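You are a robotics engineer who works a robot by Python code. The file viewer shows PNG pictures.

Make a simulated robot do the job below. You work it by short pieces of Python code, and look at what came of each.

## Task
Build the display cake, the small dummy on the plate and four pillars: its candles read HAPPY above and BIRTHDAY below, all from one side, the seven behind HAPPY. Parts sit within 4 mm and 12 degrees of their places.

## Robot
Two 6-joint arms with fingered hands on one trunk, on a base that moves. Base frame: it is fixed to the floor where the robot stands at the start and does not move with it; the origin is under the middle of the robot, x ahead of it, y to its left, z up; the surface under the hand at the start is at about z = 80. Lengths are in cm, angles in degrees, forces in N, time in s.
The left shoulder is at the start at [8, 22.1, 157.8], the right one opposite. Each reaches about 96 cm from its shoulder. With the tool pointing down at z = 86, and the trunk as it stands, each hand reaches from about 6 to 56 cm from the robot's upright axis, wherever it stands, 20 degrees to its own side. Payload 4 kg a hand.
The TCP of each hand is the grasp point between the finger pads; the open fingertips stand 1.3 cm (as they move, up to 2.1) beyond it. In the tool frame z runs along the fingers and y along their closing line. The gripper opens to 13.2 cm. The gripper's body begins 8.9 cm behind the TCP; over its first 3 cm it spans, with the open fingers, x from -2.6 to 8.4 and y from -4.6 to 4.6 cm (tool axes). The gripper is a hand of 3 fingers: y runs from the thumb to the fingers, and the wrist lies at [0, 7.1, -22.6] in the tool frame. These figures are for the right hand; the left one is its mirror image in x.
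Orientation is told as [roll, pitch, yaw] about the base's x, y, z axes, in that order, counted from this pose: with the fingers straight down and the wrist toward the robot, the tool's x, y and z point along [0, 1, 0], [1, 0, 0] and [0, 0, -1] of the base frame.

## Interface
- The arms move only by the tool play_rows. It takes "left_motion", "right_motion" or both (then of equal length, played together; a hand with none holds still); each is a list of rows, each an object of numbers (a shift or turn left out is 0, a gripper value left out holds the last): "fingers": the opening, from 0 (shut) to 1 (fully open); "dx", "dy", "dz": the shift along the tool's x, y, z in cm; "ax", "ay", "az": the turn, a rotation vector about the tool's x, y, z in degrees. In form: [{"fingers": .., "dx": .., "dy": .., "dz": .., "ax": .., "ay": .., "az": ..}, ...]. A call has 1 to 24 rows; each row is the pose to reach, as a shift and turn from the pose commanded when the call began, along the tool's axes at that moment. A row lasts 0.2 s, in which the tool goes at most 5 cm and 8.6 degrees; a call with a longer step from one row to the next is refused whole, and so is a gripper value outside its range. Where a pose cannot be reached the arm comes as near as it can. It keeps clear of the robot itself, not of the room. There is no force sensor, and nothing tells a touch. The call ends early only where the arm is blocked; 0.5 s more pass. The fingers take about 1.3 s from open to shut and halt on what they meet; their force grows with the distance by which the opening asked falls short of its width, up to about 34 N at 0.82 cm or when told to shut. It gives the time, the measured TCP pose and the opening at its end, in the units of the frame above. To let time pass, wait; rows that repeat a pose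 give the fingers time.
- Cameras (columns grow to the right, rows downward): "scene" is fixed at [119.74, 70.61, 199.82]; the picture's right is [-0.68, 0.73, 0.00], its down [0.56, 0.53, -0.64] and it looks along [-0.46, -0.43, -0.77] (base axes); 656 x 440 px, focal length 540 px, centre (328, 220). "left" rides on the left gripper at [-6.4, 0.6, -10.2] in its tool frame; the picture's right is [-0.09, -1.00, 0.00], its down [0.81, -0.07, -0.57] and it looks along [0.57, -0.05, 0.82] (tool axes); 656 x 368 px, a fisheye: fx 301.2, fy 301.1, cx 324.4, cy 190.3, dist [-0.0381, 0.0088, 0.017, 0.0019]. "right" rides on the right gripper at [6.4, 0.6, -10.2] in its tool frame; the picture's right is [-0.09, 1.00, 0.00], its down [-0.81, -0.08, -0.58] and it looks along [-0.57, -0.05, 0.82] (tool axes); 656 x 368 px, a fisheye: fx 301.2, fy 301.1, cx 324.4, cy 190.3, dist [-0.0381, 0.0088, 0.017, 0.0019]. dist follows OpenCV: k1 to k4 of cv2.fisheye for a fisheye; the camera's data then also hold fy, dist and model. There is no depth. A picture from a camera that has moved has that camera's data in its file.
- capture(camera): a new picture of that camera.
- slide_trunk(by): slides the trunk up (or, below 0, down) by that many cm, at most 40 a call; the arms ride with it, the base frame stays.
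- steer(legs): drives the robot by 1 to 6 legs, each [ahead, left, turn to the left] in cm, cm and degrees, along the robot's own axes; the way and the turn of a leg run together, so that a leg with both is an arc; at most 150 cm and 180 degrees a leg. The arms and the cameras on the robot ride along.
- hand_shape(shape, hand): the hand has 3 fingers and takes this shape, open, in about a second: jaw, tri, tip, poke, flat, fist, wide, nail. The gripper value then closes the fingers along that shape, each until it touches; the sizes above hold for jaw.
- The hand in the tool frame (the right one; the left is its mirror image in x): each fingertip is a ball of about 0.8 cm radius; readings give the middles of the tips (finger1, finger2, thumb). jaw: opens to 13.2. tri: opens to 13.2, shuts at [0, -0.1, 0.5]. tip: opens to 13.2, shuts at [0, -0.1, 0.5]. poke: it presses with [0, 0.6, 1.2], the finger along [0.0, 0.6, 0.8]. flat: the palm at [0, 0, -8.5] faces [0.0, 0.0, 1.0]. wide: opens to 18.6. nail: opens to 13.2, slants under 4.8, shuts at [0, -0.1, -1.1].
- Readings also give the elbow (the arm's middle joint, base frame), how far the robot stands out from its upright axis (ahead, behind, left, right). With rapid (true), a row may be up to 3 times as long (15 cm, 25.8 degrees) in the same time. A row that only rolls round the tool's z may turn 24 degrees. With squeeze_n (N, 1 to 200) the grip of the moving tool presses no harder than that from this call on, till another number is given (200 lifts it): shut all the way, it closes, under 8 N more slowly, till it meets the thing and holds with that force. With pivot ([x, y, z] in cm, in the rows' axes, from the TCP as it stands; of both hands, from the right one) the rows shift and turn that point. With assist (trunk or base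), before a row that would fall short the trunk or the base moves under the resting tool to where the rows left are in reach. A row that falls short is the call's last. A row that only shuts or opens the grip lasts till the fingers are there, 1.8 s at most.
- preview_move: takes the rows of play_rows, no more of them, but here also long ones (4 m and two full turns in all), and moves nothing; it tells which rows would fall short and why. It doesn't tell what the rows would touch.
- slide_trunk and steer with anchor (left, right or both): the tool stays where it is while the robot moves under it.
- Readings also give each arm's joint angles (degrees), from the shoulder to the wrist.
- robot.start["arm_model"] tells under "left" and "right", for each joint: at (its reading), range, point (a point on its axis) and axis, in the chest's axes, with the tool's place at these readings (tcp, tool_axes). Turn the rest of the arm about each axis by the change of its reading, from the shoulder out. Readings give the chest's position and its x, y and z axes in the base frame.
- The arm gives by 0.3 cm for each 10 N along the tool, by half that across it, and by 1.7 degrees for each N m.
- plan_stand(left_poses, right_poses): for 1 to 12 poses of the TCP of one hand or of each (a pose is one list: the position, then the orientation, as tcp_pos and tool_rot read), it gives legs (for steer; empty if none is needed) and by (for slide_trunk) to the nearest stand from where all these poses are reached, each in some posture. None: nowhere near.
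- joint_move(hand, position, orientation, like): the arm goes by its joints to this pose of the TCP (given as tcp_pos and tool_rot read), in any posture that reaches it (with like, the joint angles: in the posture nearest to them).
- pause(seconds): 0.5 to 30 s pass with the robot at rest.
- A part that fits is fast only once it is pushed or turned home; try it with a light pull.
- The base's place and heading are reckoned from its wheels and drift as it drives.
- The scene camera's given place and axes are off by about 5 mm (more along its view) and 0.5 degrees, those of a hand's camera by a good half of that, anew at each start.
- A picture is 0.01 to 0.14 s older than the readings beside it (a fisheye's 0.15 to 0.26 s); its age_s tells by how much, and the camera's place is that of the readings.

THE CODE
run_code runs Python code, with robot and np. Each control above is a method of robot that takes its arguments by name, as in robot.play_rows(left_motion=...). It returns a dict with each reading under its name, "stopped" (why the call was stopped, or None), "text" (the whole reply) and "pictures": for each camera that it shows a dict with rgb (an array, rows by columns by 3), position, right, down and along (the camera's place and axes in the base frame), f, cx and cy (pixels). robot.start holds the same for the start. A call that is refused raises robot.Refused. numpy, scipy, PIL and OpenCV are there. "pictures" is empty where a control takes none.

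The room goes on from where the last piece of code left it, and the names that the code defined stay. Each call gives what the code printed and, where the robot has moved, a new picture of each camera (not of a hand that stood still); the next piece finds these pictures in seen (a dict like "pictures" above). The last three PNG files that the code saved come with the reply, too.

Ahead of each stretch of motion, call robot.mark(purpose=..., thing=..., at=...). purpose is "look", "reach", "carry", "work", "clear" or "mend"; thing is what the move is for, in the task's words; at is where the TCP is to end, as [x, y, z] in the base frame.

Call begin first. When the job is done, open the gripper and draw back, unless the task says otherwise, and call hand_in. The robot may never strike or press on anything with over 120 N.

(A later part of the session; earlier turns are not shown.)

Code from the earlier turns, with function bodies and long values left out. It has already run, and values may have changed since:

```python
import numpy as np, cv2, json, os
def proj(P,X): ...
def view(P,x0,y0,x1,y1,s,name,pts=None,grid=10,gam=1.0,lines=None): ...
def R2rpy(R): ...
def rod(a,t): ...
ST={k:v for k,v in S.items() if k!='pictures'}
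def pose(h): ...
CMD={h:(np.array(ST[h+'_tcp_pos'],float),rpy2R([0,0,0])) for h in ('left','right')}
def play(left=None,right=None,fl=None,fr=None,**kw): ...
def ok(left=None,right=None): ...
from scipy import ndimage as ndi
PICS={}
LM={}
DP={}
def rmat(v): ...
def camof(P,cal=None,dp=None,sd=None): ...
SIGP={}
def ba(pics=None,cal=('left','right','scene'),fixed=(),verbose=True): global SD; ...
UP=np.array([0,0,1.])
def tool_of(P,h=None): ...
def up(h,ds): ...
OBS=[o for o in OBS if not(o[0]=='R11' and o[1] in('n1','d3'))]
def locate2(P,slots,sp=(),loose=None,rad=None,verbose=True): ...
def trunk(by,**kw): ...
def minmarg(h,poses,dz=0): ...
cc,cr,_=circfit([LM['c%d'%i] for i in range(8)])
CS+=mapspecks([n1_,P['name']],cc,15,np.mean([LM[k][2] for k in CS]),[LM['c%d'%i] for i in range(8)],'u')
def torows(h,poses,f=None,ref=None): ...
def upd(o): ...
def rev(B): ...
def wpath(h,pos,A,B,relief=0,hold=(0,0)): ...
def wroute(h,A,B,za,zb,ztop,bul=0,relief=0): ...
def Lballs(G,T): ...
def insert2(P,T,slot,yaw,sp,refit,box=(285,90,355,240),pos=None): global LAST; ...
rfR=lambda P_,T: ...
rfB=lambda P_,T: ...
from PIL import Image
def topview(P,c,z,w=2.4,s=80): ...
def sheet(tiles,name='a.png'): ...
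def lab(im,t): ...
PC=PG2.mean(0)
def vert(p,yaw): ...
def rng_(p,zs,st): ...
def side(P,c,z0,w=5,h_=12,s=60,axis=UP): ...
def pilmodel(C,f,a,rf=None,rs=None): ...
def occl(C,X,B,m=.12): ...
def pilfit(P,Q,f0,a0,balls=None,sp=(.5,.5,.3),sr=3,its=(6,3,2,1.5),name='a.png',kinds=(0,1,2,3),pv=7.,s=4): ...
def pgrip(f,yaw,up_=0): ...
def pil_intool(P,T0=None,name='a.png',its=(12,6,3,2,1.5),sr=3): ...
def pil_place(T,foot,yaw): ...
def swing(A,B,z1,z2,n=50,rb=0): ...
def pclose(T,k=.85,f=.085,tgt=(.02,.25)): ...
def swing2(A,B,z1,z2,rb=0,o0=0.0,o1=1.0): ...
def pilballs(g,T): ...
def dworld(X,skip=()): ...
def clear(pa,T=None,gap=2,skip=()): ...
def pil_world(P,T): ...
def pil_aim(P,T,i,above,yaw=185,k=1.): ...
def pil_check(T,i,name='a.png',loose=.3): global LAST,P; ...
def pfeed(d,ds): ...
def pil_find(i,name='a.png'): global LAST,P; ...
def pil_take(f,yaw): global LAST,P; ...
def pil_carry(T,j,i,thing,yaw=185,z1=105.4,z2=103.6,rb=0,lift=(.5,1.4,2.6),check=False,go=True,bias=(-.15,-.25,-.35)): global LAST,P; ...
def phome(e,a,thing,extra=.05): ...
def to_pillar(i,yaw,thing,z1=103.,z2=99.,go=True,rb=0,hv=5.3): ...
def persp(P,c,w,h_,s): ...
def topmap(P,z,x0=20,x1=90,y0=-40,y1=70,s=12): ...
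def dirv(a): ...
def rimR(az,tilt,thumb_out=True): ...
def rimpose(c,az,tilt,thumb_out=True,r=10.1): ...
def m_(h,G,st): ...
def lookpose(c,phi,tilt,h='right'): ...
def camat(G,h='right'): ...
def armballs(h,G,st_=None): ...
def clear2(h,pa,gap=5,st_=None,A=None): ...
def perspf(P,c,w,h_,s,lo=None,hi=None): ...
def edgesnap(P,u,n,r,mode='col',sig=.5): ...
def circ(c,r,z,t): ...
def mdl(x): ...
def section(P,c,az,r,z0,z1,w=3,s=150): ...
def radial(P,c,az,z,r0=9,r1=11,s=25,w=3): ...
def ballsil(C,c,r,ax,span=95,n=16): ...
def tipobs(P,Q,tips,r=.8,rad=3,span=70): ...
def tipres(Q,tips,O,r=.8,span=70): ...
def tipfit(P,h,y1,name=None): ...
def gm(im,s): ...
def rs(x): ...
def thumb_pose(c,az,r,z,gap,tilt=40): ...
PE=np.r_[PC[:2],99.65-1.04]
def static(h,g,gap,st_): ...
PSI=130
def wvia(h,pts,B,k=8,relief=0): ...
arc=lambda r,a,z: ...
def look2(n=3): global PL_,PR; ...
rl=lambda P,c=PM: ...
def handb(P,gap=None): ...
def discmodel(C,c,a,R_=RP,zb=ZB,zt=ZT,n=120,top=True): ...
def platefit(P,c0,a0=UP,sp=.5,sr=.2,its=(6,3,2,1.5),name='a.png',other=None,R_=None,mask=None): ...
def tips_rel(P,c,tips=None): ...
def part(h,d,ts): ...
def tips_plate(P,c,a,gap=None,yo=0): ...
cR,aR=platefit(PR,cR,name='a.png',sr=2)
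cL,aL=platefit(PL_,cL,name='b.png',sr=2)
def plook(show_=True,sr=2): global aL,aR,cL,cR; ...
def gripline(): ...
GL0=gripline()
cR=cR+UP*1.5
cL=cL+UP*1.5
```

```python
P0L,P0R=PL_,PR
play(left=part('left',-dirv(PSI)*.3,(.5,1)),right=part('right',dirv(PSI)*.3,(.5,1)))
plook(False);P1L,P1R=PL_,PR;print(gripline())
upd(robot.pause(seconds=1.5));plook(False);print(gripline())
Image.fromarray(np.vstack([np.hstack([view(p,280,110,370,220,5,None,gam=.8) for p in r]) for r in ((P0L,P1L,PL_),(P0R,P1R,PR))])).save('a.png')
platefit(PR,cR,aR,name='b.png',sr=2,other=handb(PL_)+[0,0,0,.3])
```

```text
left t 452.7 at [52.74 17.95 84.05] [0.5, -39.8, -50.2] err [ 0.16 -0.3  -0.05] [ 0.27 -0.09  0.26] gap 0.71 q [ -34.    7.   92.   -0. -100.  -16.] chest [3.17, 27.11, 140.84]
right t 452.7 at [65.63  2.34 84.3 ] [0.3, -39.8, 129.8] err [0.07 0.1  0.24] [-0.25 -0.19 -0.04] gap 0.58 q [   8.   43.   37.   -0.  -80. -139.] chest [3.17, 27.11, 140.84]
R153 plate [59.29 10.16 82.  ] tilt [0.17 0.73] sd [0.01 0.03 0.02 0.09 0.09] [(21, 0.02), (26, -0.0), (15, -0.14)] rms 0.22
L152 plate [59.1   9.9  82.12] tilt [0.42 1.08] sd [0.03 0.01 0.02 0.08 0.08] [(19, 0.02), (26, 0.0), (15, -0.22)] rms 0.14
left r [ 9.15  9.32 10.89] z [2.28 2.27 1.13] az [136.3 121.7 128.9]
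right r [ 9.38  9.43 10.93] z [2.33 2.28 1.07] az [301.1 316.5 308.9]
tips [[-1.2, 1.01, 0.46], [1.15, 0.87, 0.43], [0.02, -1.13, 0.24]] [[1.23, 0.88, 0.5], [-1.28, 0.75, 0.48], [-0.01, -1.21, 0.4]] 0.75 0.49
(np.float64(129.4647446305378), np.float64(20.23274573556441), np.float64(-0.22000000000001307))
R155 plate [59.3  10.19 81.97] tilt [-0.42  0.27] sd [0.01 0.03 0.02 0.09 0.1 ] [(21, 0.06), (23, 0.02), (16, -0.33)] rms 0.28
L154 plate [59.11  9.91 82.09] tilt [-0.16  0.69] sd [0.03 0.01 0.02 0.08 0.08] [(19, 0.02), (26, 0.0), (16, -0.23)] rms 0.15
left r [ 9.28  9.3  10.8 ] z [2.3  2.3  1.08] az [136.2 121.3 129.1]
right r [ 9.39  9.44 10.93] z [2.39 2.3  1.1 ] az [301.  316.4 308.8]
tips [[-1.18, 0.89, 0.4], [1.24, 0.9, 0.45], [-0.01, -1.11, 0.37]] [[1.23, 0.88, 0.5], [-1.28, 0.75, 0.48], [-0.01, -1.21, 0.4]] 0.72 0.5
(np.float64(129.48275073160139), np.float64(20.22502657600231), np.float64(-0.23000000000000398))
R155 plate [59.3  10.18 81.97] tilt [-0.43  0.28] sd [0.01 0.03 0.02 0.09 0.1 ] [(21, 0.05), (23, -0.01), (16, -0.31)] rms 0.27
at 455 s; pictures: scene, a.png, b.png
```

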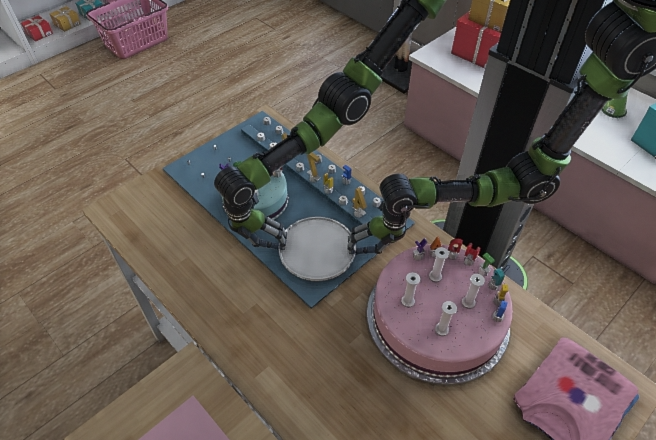

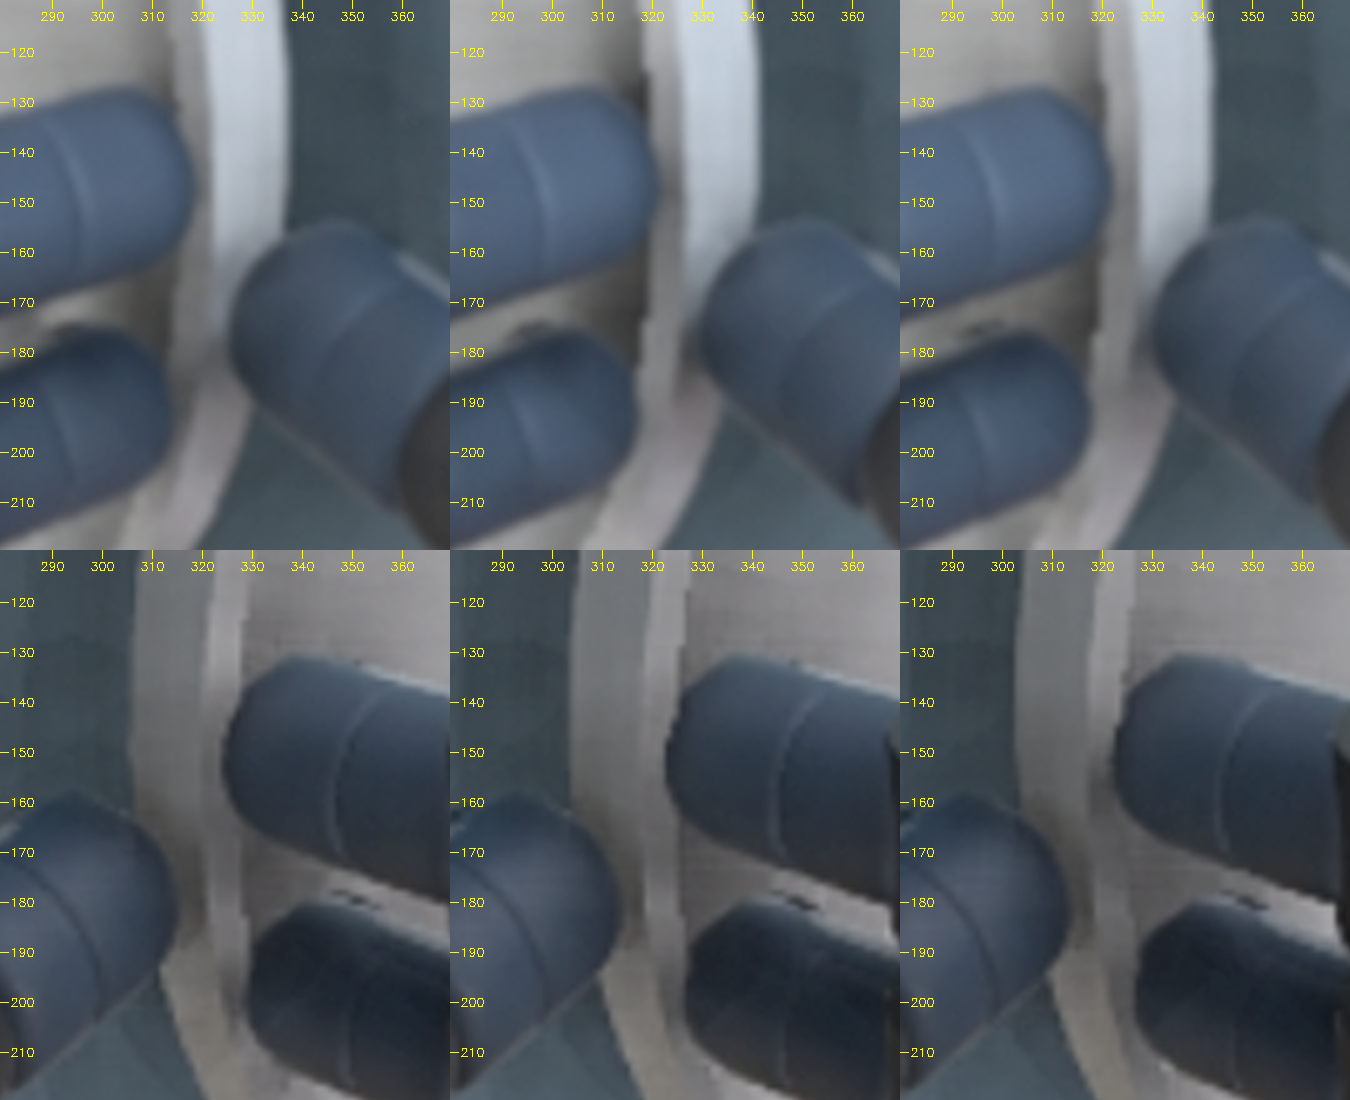

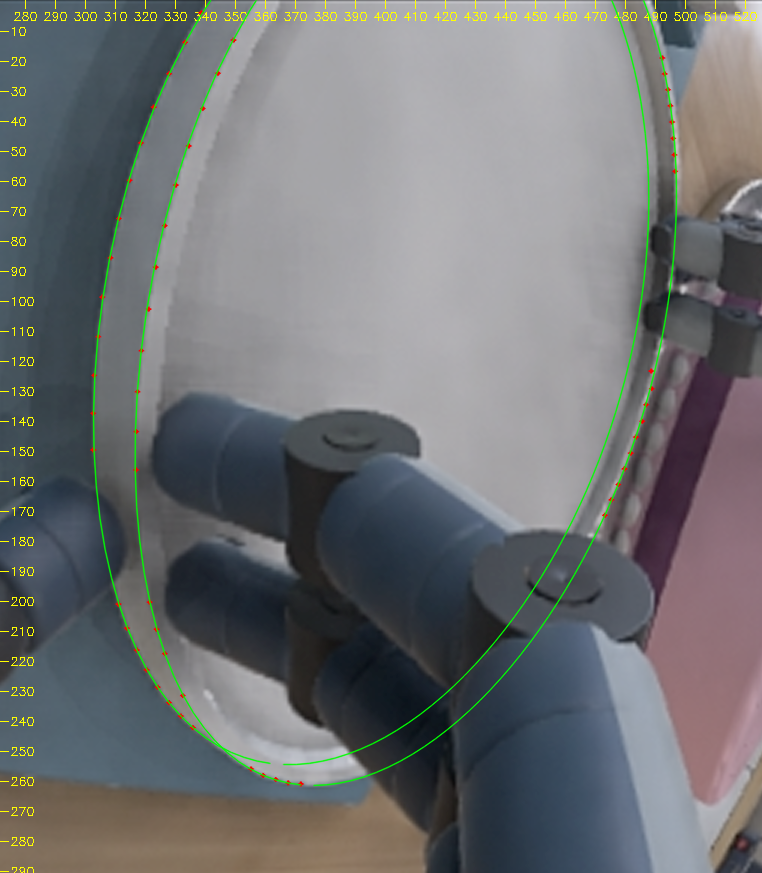

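```python
upd(robot.pause(seconds=1.5));plook(True);print(gripline())
```

```text
R157 plate [59.31 10.19 81.98] tilt [-0.27  0.23] sd [0.01 0.03 0.02 0.09 0.09] [(21, 0.09), (25, -0.05), (16, -0.28)] rms 0.23
L156 plate [59.11  9.91 82.12] tilt [0.01 0.71] sd [0.03 0.01 0.02 0.08 0.08] [(19, 0.02), (26, -0.0), (16, -0.23)] rms 0.13
left r [ 9.28  9.3  10.84] z [2.27 2.27 1.07] az [136.2 121.2 129.5]
right r [ 9.38  9.44 10.93] z [2.39 2.31 1.11] az [301.  316.3 308.8]
tips [[-1.18, 0.89, 0.4], [1.24, 0.9, 0.45], [-0.09, -1.12, 0.32]] [[1.23, 0.88, 0.5], [-1.28, 0.75, 0.48], [-0.01, -1.21, 0.4]] 0.84 0.5
(np.float64(129.48659997133245), np.float64(20.239103241003537), np.float64(-0.21000000000000796))
at 457 s; pictures: scene, a.png
```

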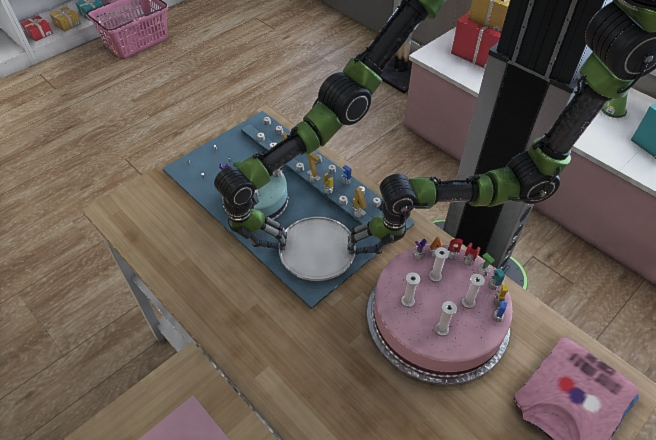

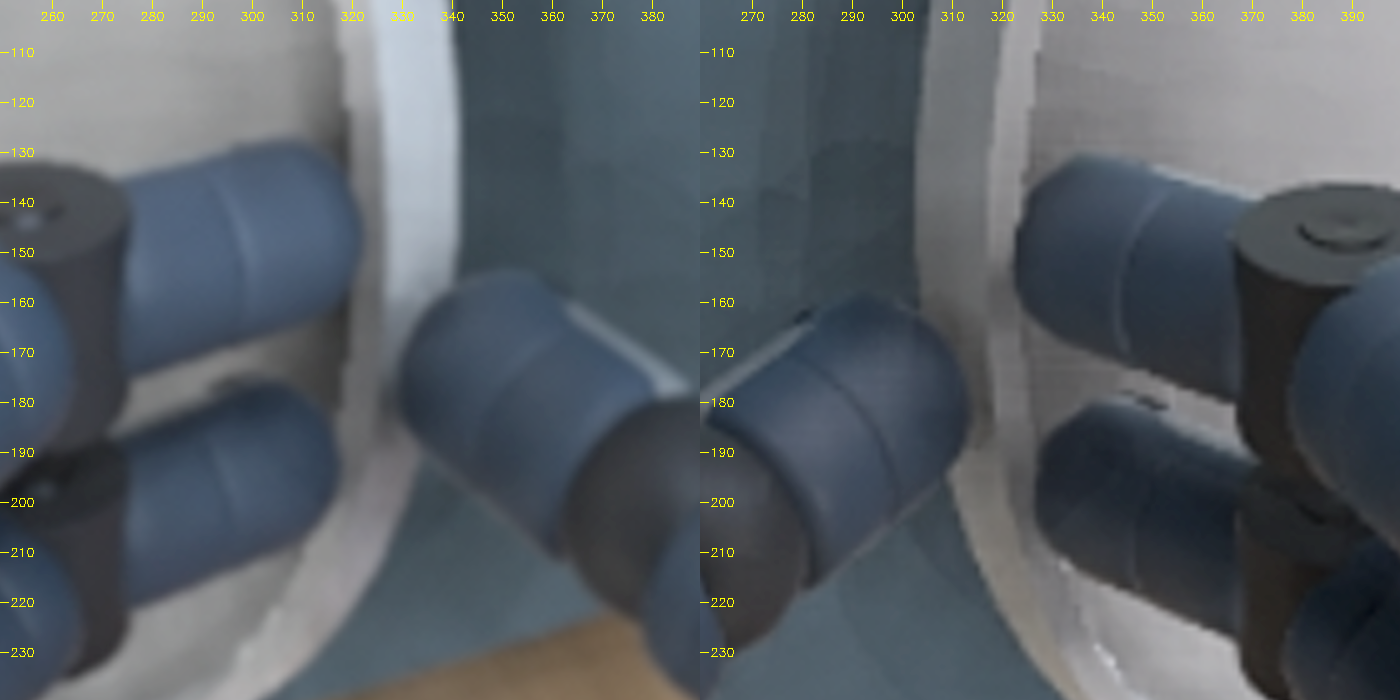

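```python
def rigid(c0,path,A=None):
    "path: list of (centre, yaw change); poses of both hands"
    A=A or CMD;out={h:[] for h in ('left','right')}
    for c,a in path:
        Rz=rod(UP,np.radians(a))
        for h in out: out[h].append((np.array(c)+Rz@(A[h][0]-c0),Rz@A[h][1]))
    return out
cP=(cR+cL)/2;print(cP)
by=158.4-ST['chest position'][2];print(by)
A2={h:(CMD[h][0]+UP*by,CMD[h][1]) for h in CMD};c0=cP+UP*by
c1=np.r_[PC[:2],99.65+1.0]
def transfer(c0,c1,dyaw,ztop,n=16):
    out=[]
    for i in range(1,n+1):
        t=i/n;s=t*t*(3-2*t)*.6+.4*t;c=c0+(c1-c0)*s;e=min(1,np.sin(np.pi*t)*2.2);c[2]+=(ztop-c[2])*e*(2-e);out.append((c,dyaw*s))
    return out
tp=transfer(c0,c1,-19.8,101.5);W=rigid(c0,tp,A2);stp=(2.67,27.16,-.8,158.4)
print(np.array([np.r_[c,a] for c,a in tp]).round(1))
for h in W:
    print(h,[m_(h,g,stp) for g in W[h]]);clear2(h,W[h],.6,stp,A2[h])
print([round(float(min(np.linalg.norm(a[:3]-b[:3])-a[3]-b[3] for a in armballs('left',l,stp) for b in armballs('right',r,stp))),1) for l,r in zip(W['left'],W['right'])])
```

```text
[59.21 10.05 82.05]
17.560000000000002
[[ 59.1  11.2 100.9  -0.6]
 [ 58.9  12.7 101.5  -1.5]
 [ 58.6  14.6 101.5  -2.6]
 [ 58.3  16.8 101.5  -3.8]
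 [ 58.   19.3 101.5  -5.2]
 [ 57.6  21.9 101.5  -6.7]
 [ 57.3  24.7 101.5  -8.3]
 [ 56.9  27.5 101.5  -9.9]
 [ 56.5  30.3 101.5 -11.5]
 [ 56.1  33.1 101.5 -13.1]
 [ 55.8  35.7 101.5 -14.6]
 [ 55.5  38.2 101.5 -16. ]
 [ 55.2  40.4 101.5 -17.2]
 [ 54.9  42.3 101.5 -18.3]
 [ 54.7  43.8 101.2 -19.2]
 [ 54.6  44.9 100.6 -19.8]]
left [13, 12, 11, 11, 11, 11, 11, 11, 11, 11, 11, 11, 11, 11, 12, 13]
left {'cakeL': (4.8, 15), 'dumL': (30.2, 0), 'num': (13.2, 0), 'dummy': (28.3, 0), 'cake': (11.2, 15), 'pil': (2.1, 12), 'table': (19.7, 0), 'rack': (18.4, 0)}
right [11, 13, 15, 17, 18, 20, 21, 22, 21, 21, 21, 20, 20, 20, 21, 22]
right {'cakeL': (9.7, 15), 'dumL': (18.3, 0), 'num': (20.2, 6), 'dummy': (16.4, 0), 'cake': (11.2, 15), 'pil': (2.7, 15), 'table': (19.6, 0), 'rack': (24.5, 0)}
[13.8, 14.5, 15.6, 17.1, 18.8, 20.6, 22.6, 24.0, 25.2, 25.8, 25.8, 25.8, 25.8, 25.8, 25.8, 25.8]
at 457 s; pictures: none, as the robot has not moved
```

```python
trunk(by);cR=cR+UP*by;cL=cL+UP*by
plook(False);print(gripline())
cP=(cR+cL)/2
if abs(cP[2]-99.6)<.5 and max(np.abs(aR[:2]).max(),np.abs(aL[:2]).max())<.04:
    tp=[]
    for i in range(1,17):
        t=i/16;s=t*t*(3-2*t)*.7+.3*t;c=cP+(c1-cP)*s;c[2]=np.interp(i,[0,1,5,13,15,16],[cP[2],cP[2]+.25,101.5,101.5,101.05,c1[2]]);tp.append((c,-19.8*s))
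    W=rigid(cP,tp)
    if ok(**W):
        play(**W);cR=c1.copy();cL=c1.copy();plook();print(gripline())
```

```text
left [ 52.8   18.13 101.37] err [ 0.22 -0.12 -0.29] [-34.   7.  92.  -0. -99. -16.]
right [ 65.6    2.36 101.8 ] err [0.04 0.12 0.18] [   8.   43.   37.   -0.  -80. -139.]
chest [3.24, 27.16, 158.43]
R159 plate [59.2  10.03 99.63] tilt [0.22 1.65] sd [0.01 0.03 0.02 0.09 0.09] [(20, -0.12), (26, 0.0), (12, 0.26)] rms 0.34
L158 plate [59.17  9.99 99.48] tilt [-0.03  0.89] sd [0.03 0.01 0.02 0.08 0.09] [(19, 0.01), (24, -0.03), (20, -0.18)] rms 0.21
left r [ 9.31  9.33 10.87] z [2.3  2.3  1.11] az [136.2 121.4 129.6]
right r [ 9.24  9.2  10.89] z [2.14 2.19 0.87] az [302.4 317.8 310.3]
tips [[-1.18, 0.89, 0.4], [1.24, 0.9, 0.45], [-0.09, -1.12, 0.32]] [[1.23, 0.88, 0.5], [-1.24, 0.91, 0.52], [-0.06, -1.27, 0.34]] 0.78 0.6
(np.float64(129.0870192325061), np.float64(20.317209454056428), np.float64(-0.4300000000000068))
left 16 rows (11.1, 8) every row is in reach
right 16 rows (8.8, 0) right hand would fall short: row 13, 14, 15, 16 (row 13: the arm would meet the other arm; short by 1.9 cm and 1.0 degrees; no clear posture reaches the last pose from here; it does with the base 0.0 cm ahead and 10.0 to the left; it does with the tool turned by [25.0, -8.0, -14.0] degrees about the base axes; with assist the robot looks for a place from which the rows are in reach)
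at 460 s; pictures: scene, right, left
```

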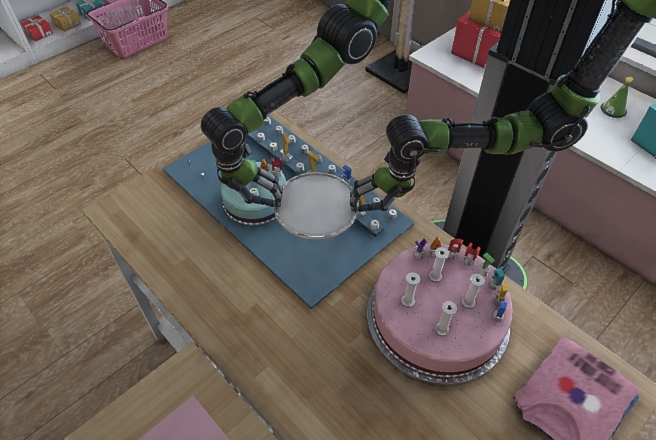

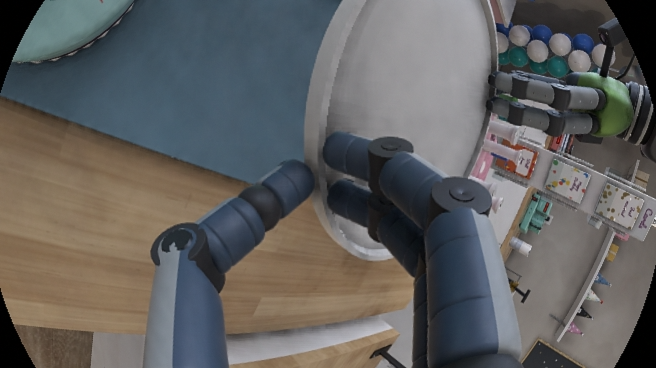

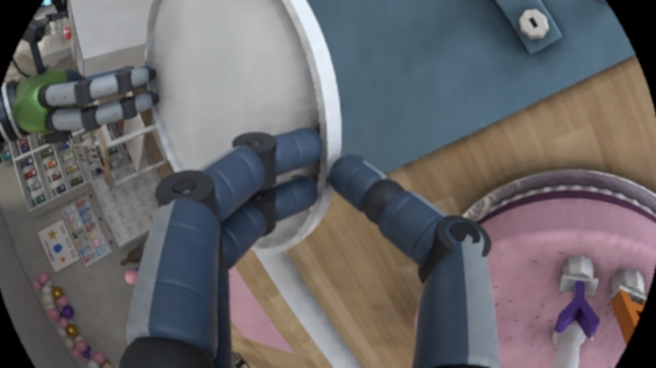

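```python
def ok2(W):
    k=int(np.ceil(len(W['left'])/24));t=robot.preview_move(**{h+'_motion':torows(h,W[h][::-1][::k][::-1]) for h in W})['text'].split('\n')[0];print(t,[minmarg(h,W[h]) for h in W]);return t.startswith('every row')
W['left']=[(p+UP*.15*min(1,(i+1)/4),R) for i,(p,R) in enumerate(W['left'])]
if ok2(W):
    play(**W);cR=c1.copy();cL=c1.copy();aR=aL=UP;plook();print(gripline())
```

```text
every row is in reach [(10.9, 8), (8.8, 0)]
left t 464.2 at [ 51.22  54.83 102.96] [0.1, -39.8, -69.9] err [ 0.07 -0.11  0.05] [0.12 0.11 0.1 ] gap 0.65 q [  22.    2.  101.   -0. -103.  -91.] chest [3.11, 27.31, 158.48]
right t 464.2 at [ 57.89  35.65 102.99] [0.2, -39.7, 109.6] err [-0.05  0.17  0.27] [-0.37 -0.2  -0.51] gap 0.56 q [-25.  27.  66.  -0. -93. -86.] chest [3.11, 27.31, 158.48]
R161 plate [ 54.2   44.63 100.93] tilt [-0.36  1.07] sd [0.03 0.05 0.03 0.12 0.14] [(9, -0.03), (27, 0.05), (5, 0.06)] rms 0.51
L160 plate [ 54.41  45.09 100.7 ] tilt [1.22 0.29] sd [0.03 0.01 0.02 0.09 0.1 ] [(17, -0.02), (24, 0.0), (13, -0.09)] rms 0.22
left r [ 9.3   9.34 10.75] z [2.36 2.39 1.11] az [115.8 100.9 108.7]
right r [ 8.9   9.07 10.62] z [1.95 1.92 0.66] az [285.3 301.  293. ]
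tips [[-1.17, 0.79, 0.41], [1.24, 0.79, 0.44], [0.01, -1.18, 0.42]] [[1.23, 0.88, 0.5], [-1.22, 0.85, 0.51], [-0.06, -1.27, 0.34]] 0.65 0.55
(np.float64(109.13962550894719), np.float64(20.31284568936612), np.float64(-0.030000000000001137))
at 465 s; pictures: scene, right, left, a.png
```

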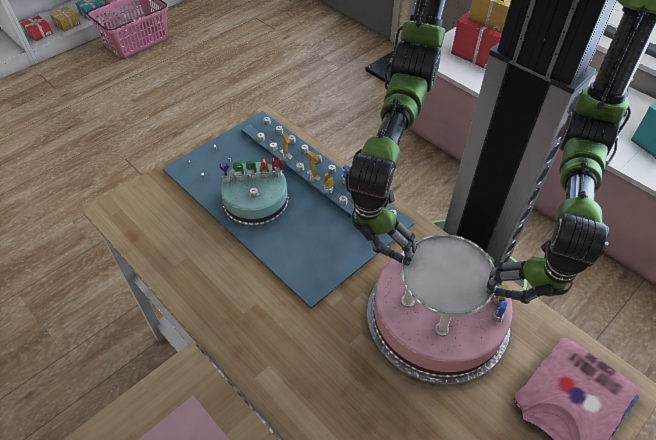

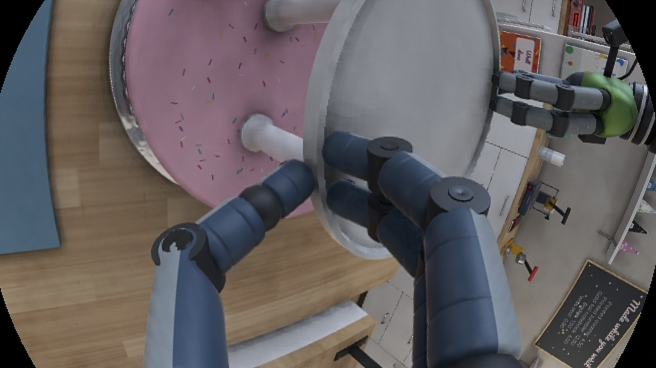

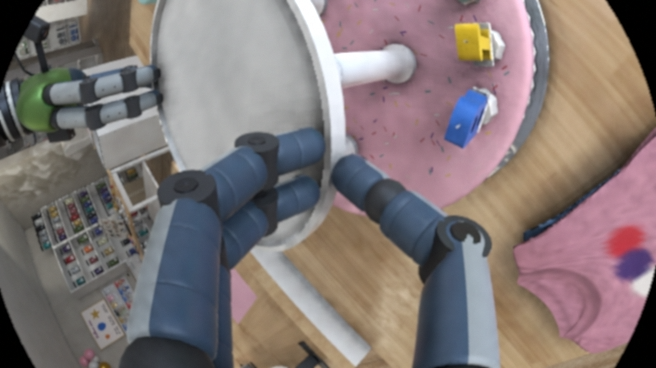

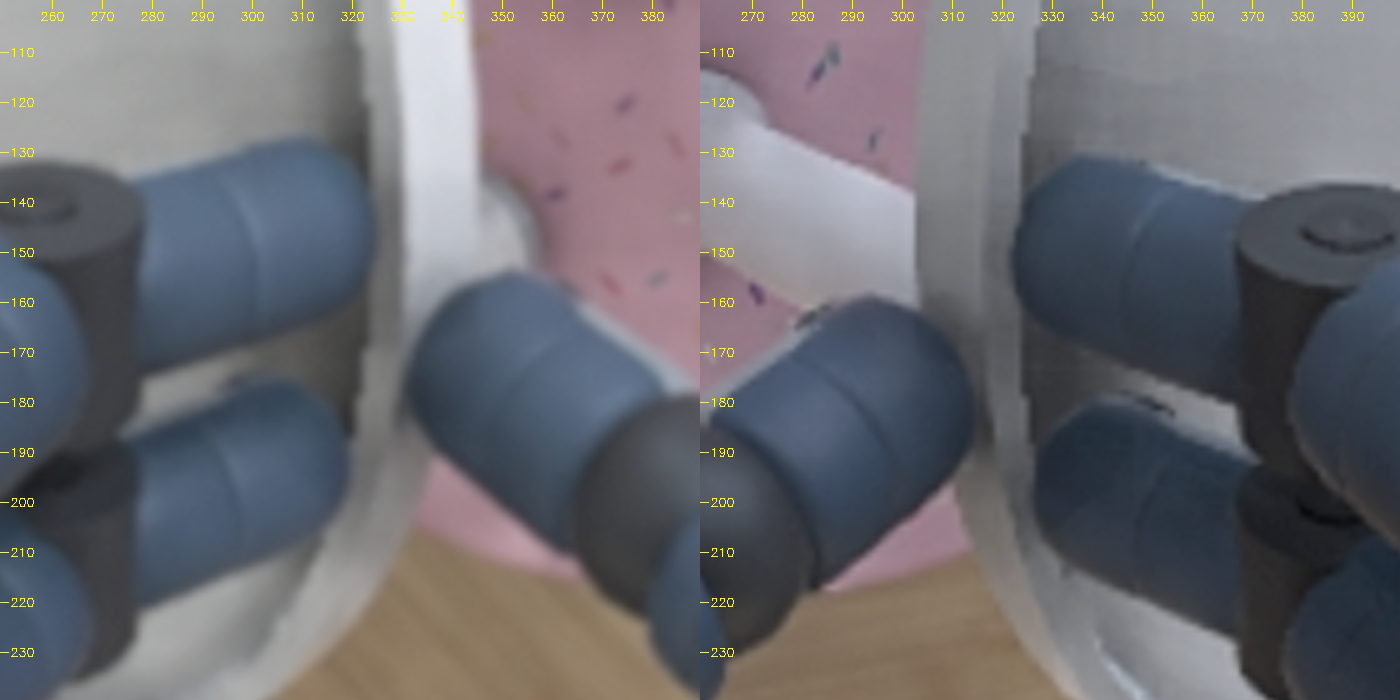

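```python
locate2(PR,[],CS,loose=.3);locate2(PL_,[],CS,loose=.3)
def inhand(P,c,a): p,R=tool_of(P);return R.T@(c-p),R.T@a
def outhand(P,T): p,R=tool_of(P);return p+R@T[0],R@T[1]
TR=inhand(PICS['R157'],np.array([59.31,10.19,81.98]),np.r_[np.radians([-.27,.23]),1])
c_,a_=outhand(PR,TR);print(c_,np.degrees(a_[:2]))
cR,aR=platefit(PR,c_,a_,name='a.png',sr=2,its=(3,2,1.5,1.2),other=handb(PL_)+[0,0,0,.3]);cL,aL=platefit(PL_,cL,aL,name='b.png',sr=2,its=(3,2,1.5,1.2),other=handb(PR)+[0,0,0,.3])
tips_plate(PL_,cL,aL);tips_plate(PR,cR,aR)
d=tool_of(PL_)[0]-tool_of(PR)[0];print(np.degrees(np.arctan2(d[1],d[0])),np.linalg.norm(d),d[2],PC)
```

```text
R161 specks 8 marks 8 rms 0.12 DP [ 0.    0.19 -0.25 -0.04 -0.04  0.08] sd [0.11 0.1  0.08]
L160 specks 6 marks 6 rms 0.2 DP [ 0.11  0.07 -0.13  0.01  0.01  0.02] sd [0.11 0.11 0.09]
[ 54.79  45.47 100.36] [-0.13  0.34]
R161 plate [ 54.61  45.37 100.42] tilt [0.77 0.53] sd [0.02 0.02 0.02 0.08 0.09] [(19, -0.05), (28, -0.02), (8, -0.01)] rms 0.17
L160 plate [ 54.52  45.16 100.57] tilt [1.23 0.29] sd [0.03 0.01 0.02 0.09 0.1 ] [(17, 0.03), (25, 0.03), (13, -0.09)] rms 0.17
left r [ 9.3   9.34 10.76] z [2.36 2.39 1.11] az [115.8 100.9 108.7]
right r [ 9.32  9.32 10.98] z [2.33 2.33 1.08] az [281.9 297.1 289.9]
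109.54811453017005 20.158339914108797 0.16443950544299923 [54.57 44.95 92.57]
at 465 s; pictures: a.png, b.png
```

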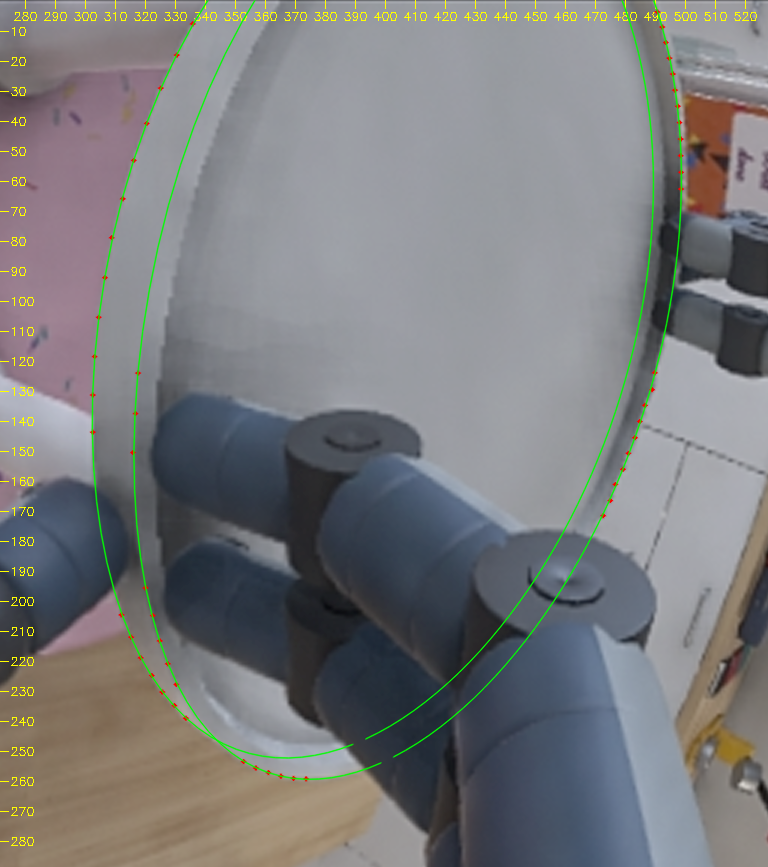

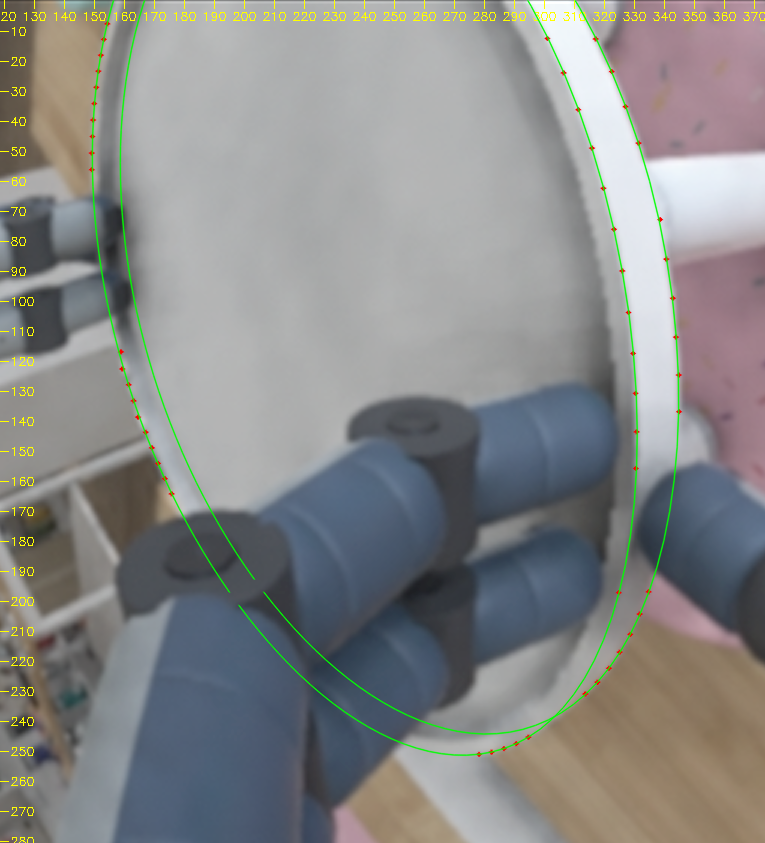

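```python
print(len(CS),np.array([LM[s] for s in CS])[:,2].mean())
```

```text
54 89.64004556012641
at 465 s; pictures: none, as the robot has not moved
```

```python
MS=20;MW=32
def ortho_c(P,z=89.65):
    Q=camof(P);a=(np.arange(MW*MS)+.5)/MS-MW/2;X=np.stack(np.broadcast_arrays(cc[0]+a[:,None],cc[1]+a[None,:],z),-1)
    m=proj(Q,X.reshape(-1,3)).reshape(len(a),len(a),2).astype(np.float32);im=cv2.remap(P['f32'],m[...,0],m[...,1],cv2.INTER_CUBIC)
    bg=cv2.medianBlur(np.clip(im,0,255).astype(np.uint8),21).astype(np.float32)
    pink=(bg[...,0]>1.17*bg[...,1])&(bg[...,2]>1.03*bg[...,1])&(bg[...,0]>1.06*bg[...,2])&(bg[...,0]>70)&(np.hypot(a[:,None],a[None])<14.9)&(m[...,0]>4)&(m[...,0]<651)&(m[...,1]>4)&(m[...,1]<363)&((X-Q['position'])@Q['along']>0)
    pink=ndi.binary_erosion(pink,iterations=7);res=np.linalg.norm(X-Q['position'],axis=-1)**2/(Q['position'][2]-z)
    return (im/np.maximum(bg,1)-1)*pink[...,None],pink,res,X
refs=[n for n in PICS if n[0]=='R' and sum(o[0]==n and o[1] in CS for o in OBS)>=15];print(len(refs))
acc=0;wt=0
for n in refs:
    d,mk,res,X=ortho_c(PICS[n]);w=mk/res**4;acc=acc+d*w[...,None];wt=wt+w
MOS=(acc/np.maximum(wt,1e-12)[...,None]).astype(np.float32);MOK=wt>0;MX=X
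Image.fromarray(np.clip(128+MOS*300,0,255).astype(np.uint8)[::-1,::-1]).resize((960,960)).save('a.png')
g_=ndi.gaussian_filter((MOS**2).sum(-1),2);pk=(g_==ndi.maximum_filter(g_,13))&(g_>.012)&ndi.binary_erosion(MOK,iterations=8);MP=np.argwhere(pk);print(len(MP))
def locate3(P,sp=.3,sr=.12,verbose=True):
    name=P['name'];SIGP[name]=np.array([sp]*3+[sr]*3);ref=ndi.gaussian_filter(MOS,(1.2,1.2,0)) if P['cam']=='left' else MOS
    for rad in (8,4):
        d,mk,res,X=ortho_c(P);Q=camof(P);d=d.astype(np.float32);OBS[:]=[o for o in OBS if o[0]!=name];k=0
        for j,(a,b) in enumerate(MP):
            h_=7
            if min(a,b)<20 or max(a,b)>MW*MS-20 or not mk[a-5:a+6,b-5:b+6].all(): continue
            r=cv2.matchTemplate(d[a-h_-rad:a+h_+rad+1,b-h_-rad:b+h_+rad+1],ref[a-h_:a+h_+1,b-h_:b+h_+1],cv2.TM_CCORR_NORMED);i0,j0=np.unravel_index(r.argmax(),r.shape)
            if r.max()<.7 or min(i0,j0)==0 or max(i0,j0)==2*rad: continue
            f=lambda l,c,r_:.5*(l-r_)/(l-2*c+r_);di=i0-rad+f(*r[i0-1:i0+2,j0]);dj=j0-rad+f(*r[i0,j0-1:j0+2])
            LM['m%d'%j]=MX[a,b].copy();OBS.append((name,'m%d'%j,proj(Q,MX[a,b]+[di/MS,dj/MS,0]),.3));k+=1
        if k<4: print(name,'too few',k);return
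        ba([name],cal=(),fixed=set(LM),verbose=False)
    e=[proj(camof(P),LM[o[1]])-o[2] for o in OBS if o[0]==name]
    if verbose: print(name,'marks',k,'rms',np.sqrt(np.mean(np.square(e))).round(2),'DP',DP[name],'sd',SD['P',name][:3])
TRh=inhand(PR,cR,aR);TLh=inhand(PL_,cL,aL)
locate3(PR);locate3(PL_);print(outhand(PR,TRh),outhand(PL_,TLh),PC)
d=tool_of(PL_)[0]-tool_of(PR)[0];print(np.degrees(np.arctan2(d[1],d[0])),np.linalg.norm(d),d[2])
d=tool_of(PICS['L148'])[0]-np.array([59.08,10.02,80.7])-(tool_of(PICS['R149'])[0]-np.array([59.21,10.1,80.72]));print('at pick',np.degrees(np.arctan2(d[1],d[0])))
```

```text
55
174
R161 marks 31 rms 0.1 DP [-0.    0.18 -0.27  0.02 -0.04  0.08] sd [0.04 0.04 0.03]
L160 marks 39 rms 0.15 DP [ 0.17  0.08 -0.18  0.01 -0.01 -0.17] sd [0.04 0.04 0.03]
(array([ 54.6 ,  45.38, 100.41]), array([0.01, 0.01, 1.  ])) (array([ 54.54,  45.13, 100.52]), array([0.02, 0.  , 1.  ])) [54.57 44.95 92.57]
109.4229250671547 20.123720304264033 0.13393350255437042
at pick 129.4923972312115
at 465 s; pictures: a.png
```

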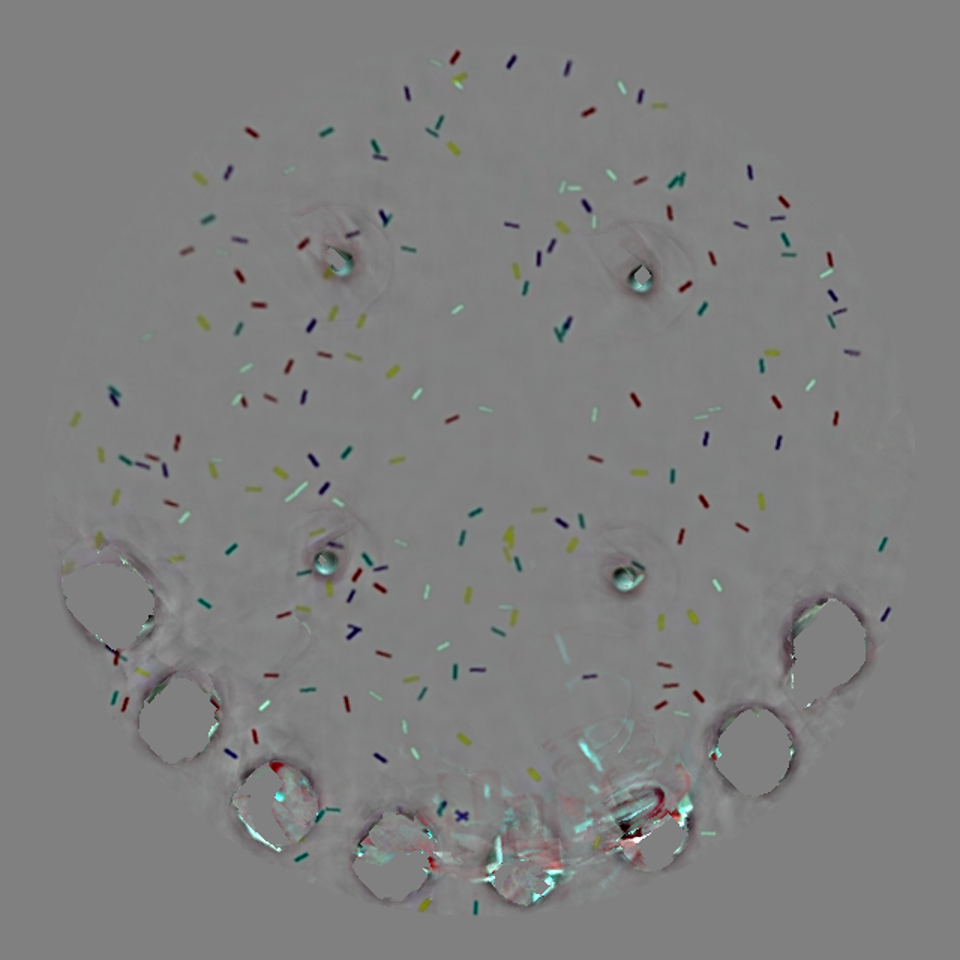

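```python
def pmove(c,d,rot=(0,0,0),ts=(.4,.8,1),tz=None,**kw):
    W={h:[] for h in ('left','right')}
    for i,t in enumerate(ts):
        Rm=rmat(np.radians(rot)*t);dd=np.array(d,float)*[t,t,t if tz is None else tz[i]]
        for h in W: W[h].append((c+dd+Rm@(CMD[h][0]-c),Rm@CMD[h][1]))
    return play(**W,**kw)
def pcheck(show_=False):
    global TRh,TLh,cR,aR,cL,aL
    look2();locate3(PR);locate3(PL_)
    cR,aR=platefit(PR,*outhand(PR,TRh),name='a.png' if show_ else None,sr=2,its=(4,2.5,1.5,1.2),other=handb(PL_)+[0,0,0,.3]);cL,aL=platefit(PL_,*outhand(PL_,TLh),name='b.png' if show_ else None,sr=2,its=(4,2.5,1.5,1.2),other=handb(PR)+[0,0,0,.3])
    TRh=inhand(PR,cR,aR);TLh=inhand(PL_,cL,aL);tips_plate(PL_,cL,aL);tips_plate(PR,cR,aR)
    d=tool_of(PL_)[0]-tool_of(PR)[0];c=(cR+cL)/2;a=(aR+aL)/2;yaw=np.degrees(np.arctan2(d[1],d[0]))
    print('centre-target',c-[54.55,44.92,99.65],'tilt',np.degrees(a[:2]),'yaw err',round(yaw-(129.49-19.8),2),'by readings',round(gripline()[0]-(129.49-19.8),2));return c,a,yaw
c=np.array([54.57,45.255,100.47])
pmove(c,(-.02,-.3,-.5),(.25,-.8,.3),tz=(.15,.6,1))
c,a,yaw=pcheck()
```

```text
left t 465.8 at [ 50.98  54.43 102.53] [0.9, -39.9, -70.4] err [-0.06 -0.18  0.13] [-0.01  0.3  -0.18] gap 0.65 q [  21.    1.  101.   -0. -101.  -90.] chest [3.14, 27.29, 158.48]
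right t 465.8 at [ 58.03  35.31 102.34] [-0.5, -39.8, 110.2] err [0.1  0.13 0.12] [-0.33  0.13 -0.66] gap 0.56 q [-24.  27.  66.  -0. -92. -87.] chest [3.14, 27.29, 158.48]
R163 marks 31 rms 0.08 DP [-0.02  0.14 -0.17 -0.01 -0.07  0.11] sd [0.04 0.04 0.03]
  res L162 m49 [ 0.51 -0.93]
  res L162 m85 [ 0.99 -0.12]
  res L162 m85 [0.82 0.1 ]
L162 marks 36 rms 0.2 DP [ 0.25  0.14 -0.15  0.03  0.01 -0.19] sd [0.04 0.04 0.03]
R163 plate [ 54.53  44.99 100.01] tilt [0.45 0.3 ] sd [0.03 0.04 0.03 0.13 0.12] [(20, -0.05), (27, 0.05), (7, 0.08)] rms 0.38
L162 plate [ 54.54  44.79 100.09] tilt [0.51 0.26] sd [0.03 0.01 0.02 0.09 0.09] [(18, 0.04), (26, 0.03), (13, -0.06)] rms 0.19
left r [ 9.35  9.35 10.79] z [2.39 2.42 1.15] az [116.7 101.9 109.5]
right r [ 9.29  9.32 10.89] z [2.29 2.3  1.17] az [282.9 298.  290.5]
centre-target [-0.01 -0.03  0.4 ] tilt [0.48 0.28] yaw err 0.5 by readings 0.57
at 466 s; pictures: scene, right, left
```

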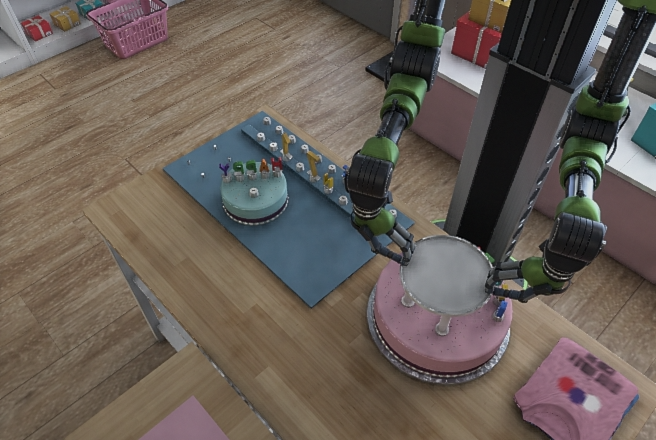

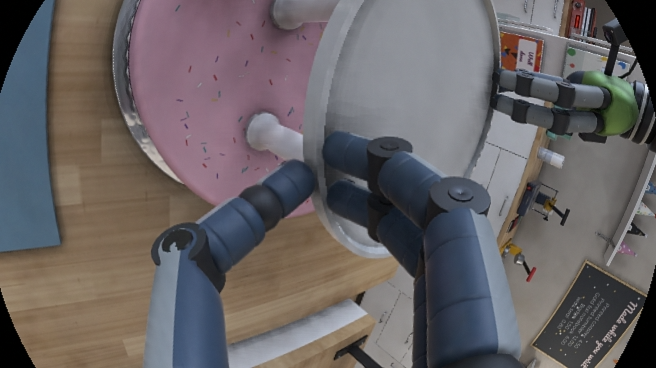

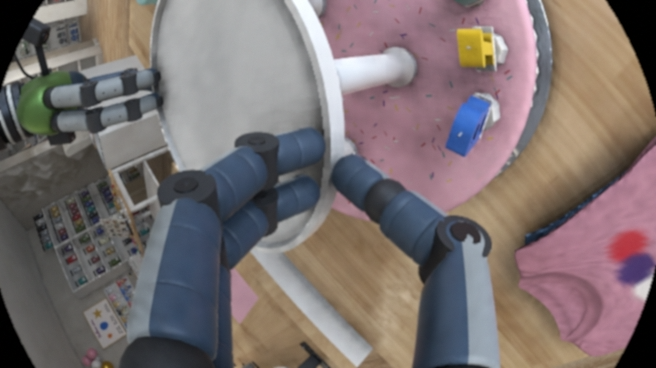

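```python
pmove(c,(0,0,-.9),(.1,-.2,-.25),ts=(.6,1,1,1),tz=(.2,.45,.75,1))
c,a,yaw=pcheck()
```

```text
left t 467.5 at [ 51.15  54.61 101.52] [1.6, -39.9, -70.9] err [ 0.07 -0.01  0.01] [ 0.06 -0.    0.02] gap 0.65 q [ 21.   1. 100.  -0. -99. -90.] chest [3.14, 27.3, 158.48]
right t 467.5 at [ 58.08  35.32 101.59] [-1.0, -39.7, 110.6] err [0.2  0.15 0.27] [-0.39 -0.06 -0.33] gap 0.51 q [-24.  27.  64.  -0. -90. -86.] chest [3.14, 27.3, 158.48]
R165 marks 29 rms 0.1 DP [-0.01  0.17 -0.12  0.02 -0.03  0.05] sd [0.04 0.04 0.03]
L164 marks 32 rms 0.19 DP [ 0.25  0.12 -0.1  -0.01  0.09 -0.19] sd [0.03 0.04 0.03]
R165 plate [54.68 45.07 99.08] tilt [-0.03  0.68] sd [0.02 0.02 0.02 0.08 0.09] [(20, 0.01), (28, -0.02), (9, -0.04)] rms 0.19
L164 plate [54.66 44.85 99.16] tilt [0.47 0.56] sd [0.03 0.01 0.02 0.09 0.1 ] [(18, 0.03), (26, 0.04), (13, -0.17)] rms 0.21
left r [ 9.3   9.33 10.76] z [2.37 2.42 1.15] az [116.  101.2 108.8]
right r [ 9.32  9.32 11.  ] z [2.32 2.34 1.14] az [282.  297.2 289.9]
centre-target [ 0.12  0.04 -0.53] tilt [0.22 0.62] yaw err -0.18 by readings -0.04
at 468 s; pictures: scene, right, left
```

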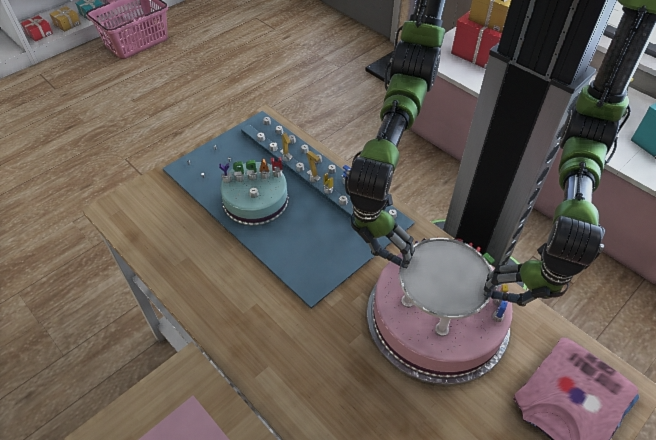

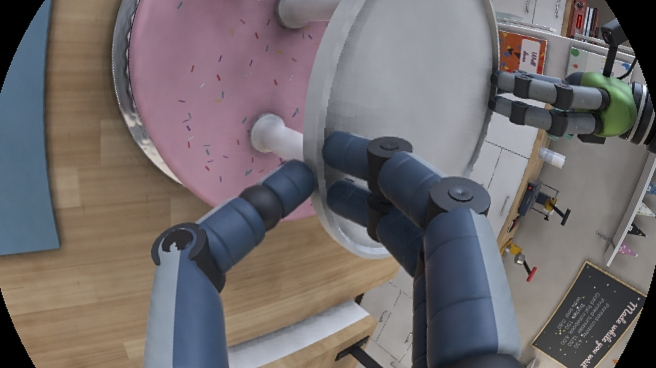

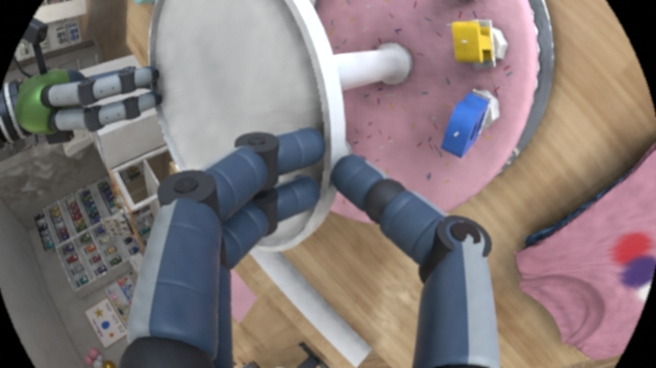

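```python
pmove(c,(-.08,-.02,-.66),(.3,0,0),ts=(.6,1,1),tz=(.4,.8,1))
c,a,yaw=pcheck()
```

```text
left t 469.0 at [ 51.27  54.52 100.89] [1.6, -39.6, -70.9] err [ 0.27 -0.06 -0.01] [0.05 0.09 0.02] gap 0.65 q [ 21.   1.  99.  -0. -98. -90.] chest [3.14, 27.29, 158.48]
right t 469.0 at [ 57.91  35.29 100.81] [-1.1, -39.9, 110.7] err [0.11 0.16 0.2 ] [-0.48 -0.06 -0.3 ] gap 0.51 q [-24.  27.  63.  -0. -89. -86.] chest [3.14, 27.29, 158.48]
R167 marks 27 rms 0.11 DP [-0.03  0.25 -0.1   0.02 -0.03  0.04] sd [0.04 0.04 0.03]
L166 marks 29 rms 0.15 DP [ 0.22  0.02 -0.1   0.02  0.01 -0.17] sd [0.03 0.04 0.03]
R167 plate [54.67 45.09 98.41] tilt [-0.47  0.14] sd [0.02 0.03 0.02 0.08 0.1 ] [(19, -0.06), (27, 0.01), (8, 0.08)] rms 0.18
L166 plate [54.63 44.82 98.52] tilt [ 0.06 -0.13] sd [0.03 0.01 0.02 0.09 0.09] [(18, -0.03), (25, 0.03), (13, -0.05)] rms 0.13
left r [ 9.29  9.34 10.76] z [2.35 2.39 1.12] az [115.8 101.  108.6]
right r [ 9.34  9.33 10.87] z [2.35 2.35 1.18] az [281.7 296.8 289.3]
centre-target [ 0.1   0.04 -1.19] tilt [-0.21  0.01] yaw err -0.3 by readings -0.65
at 470 s; pictures: scene, right, left
```

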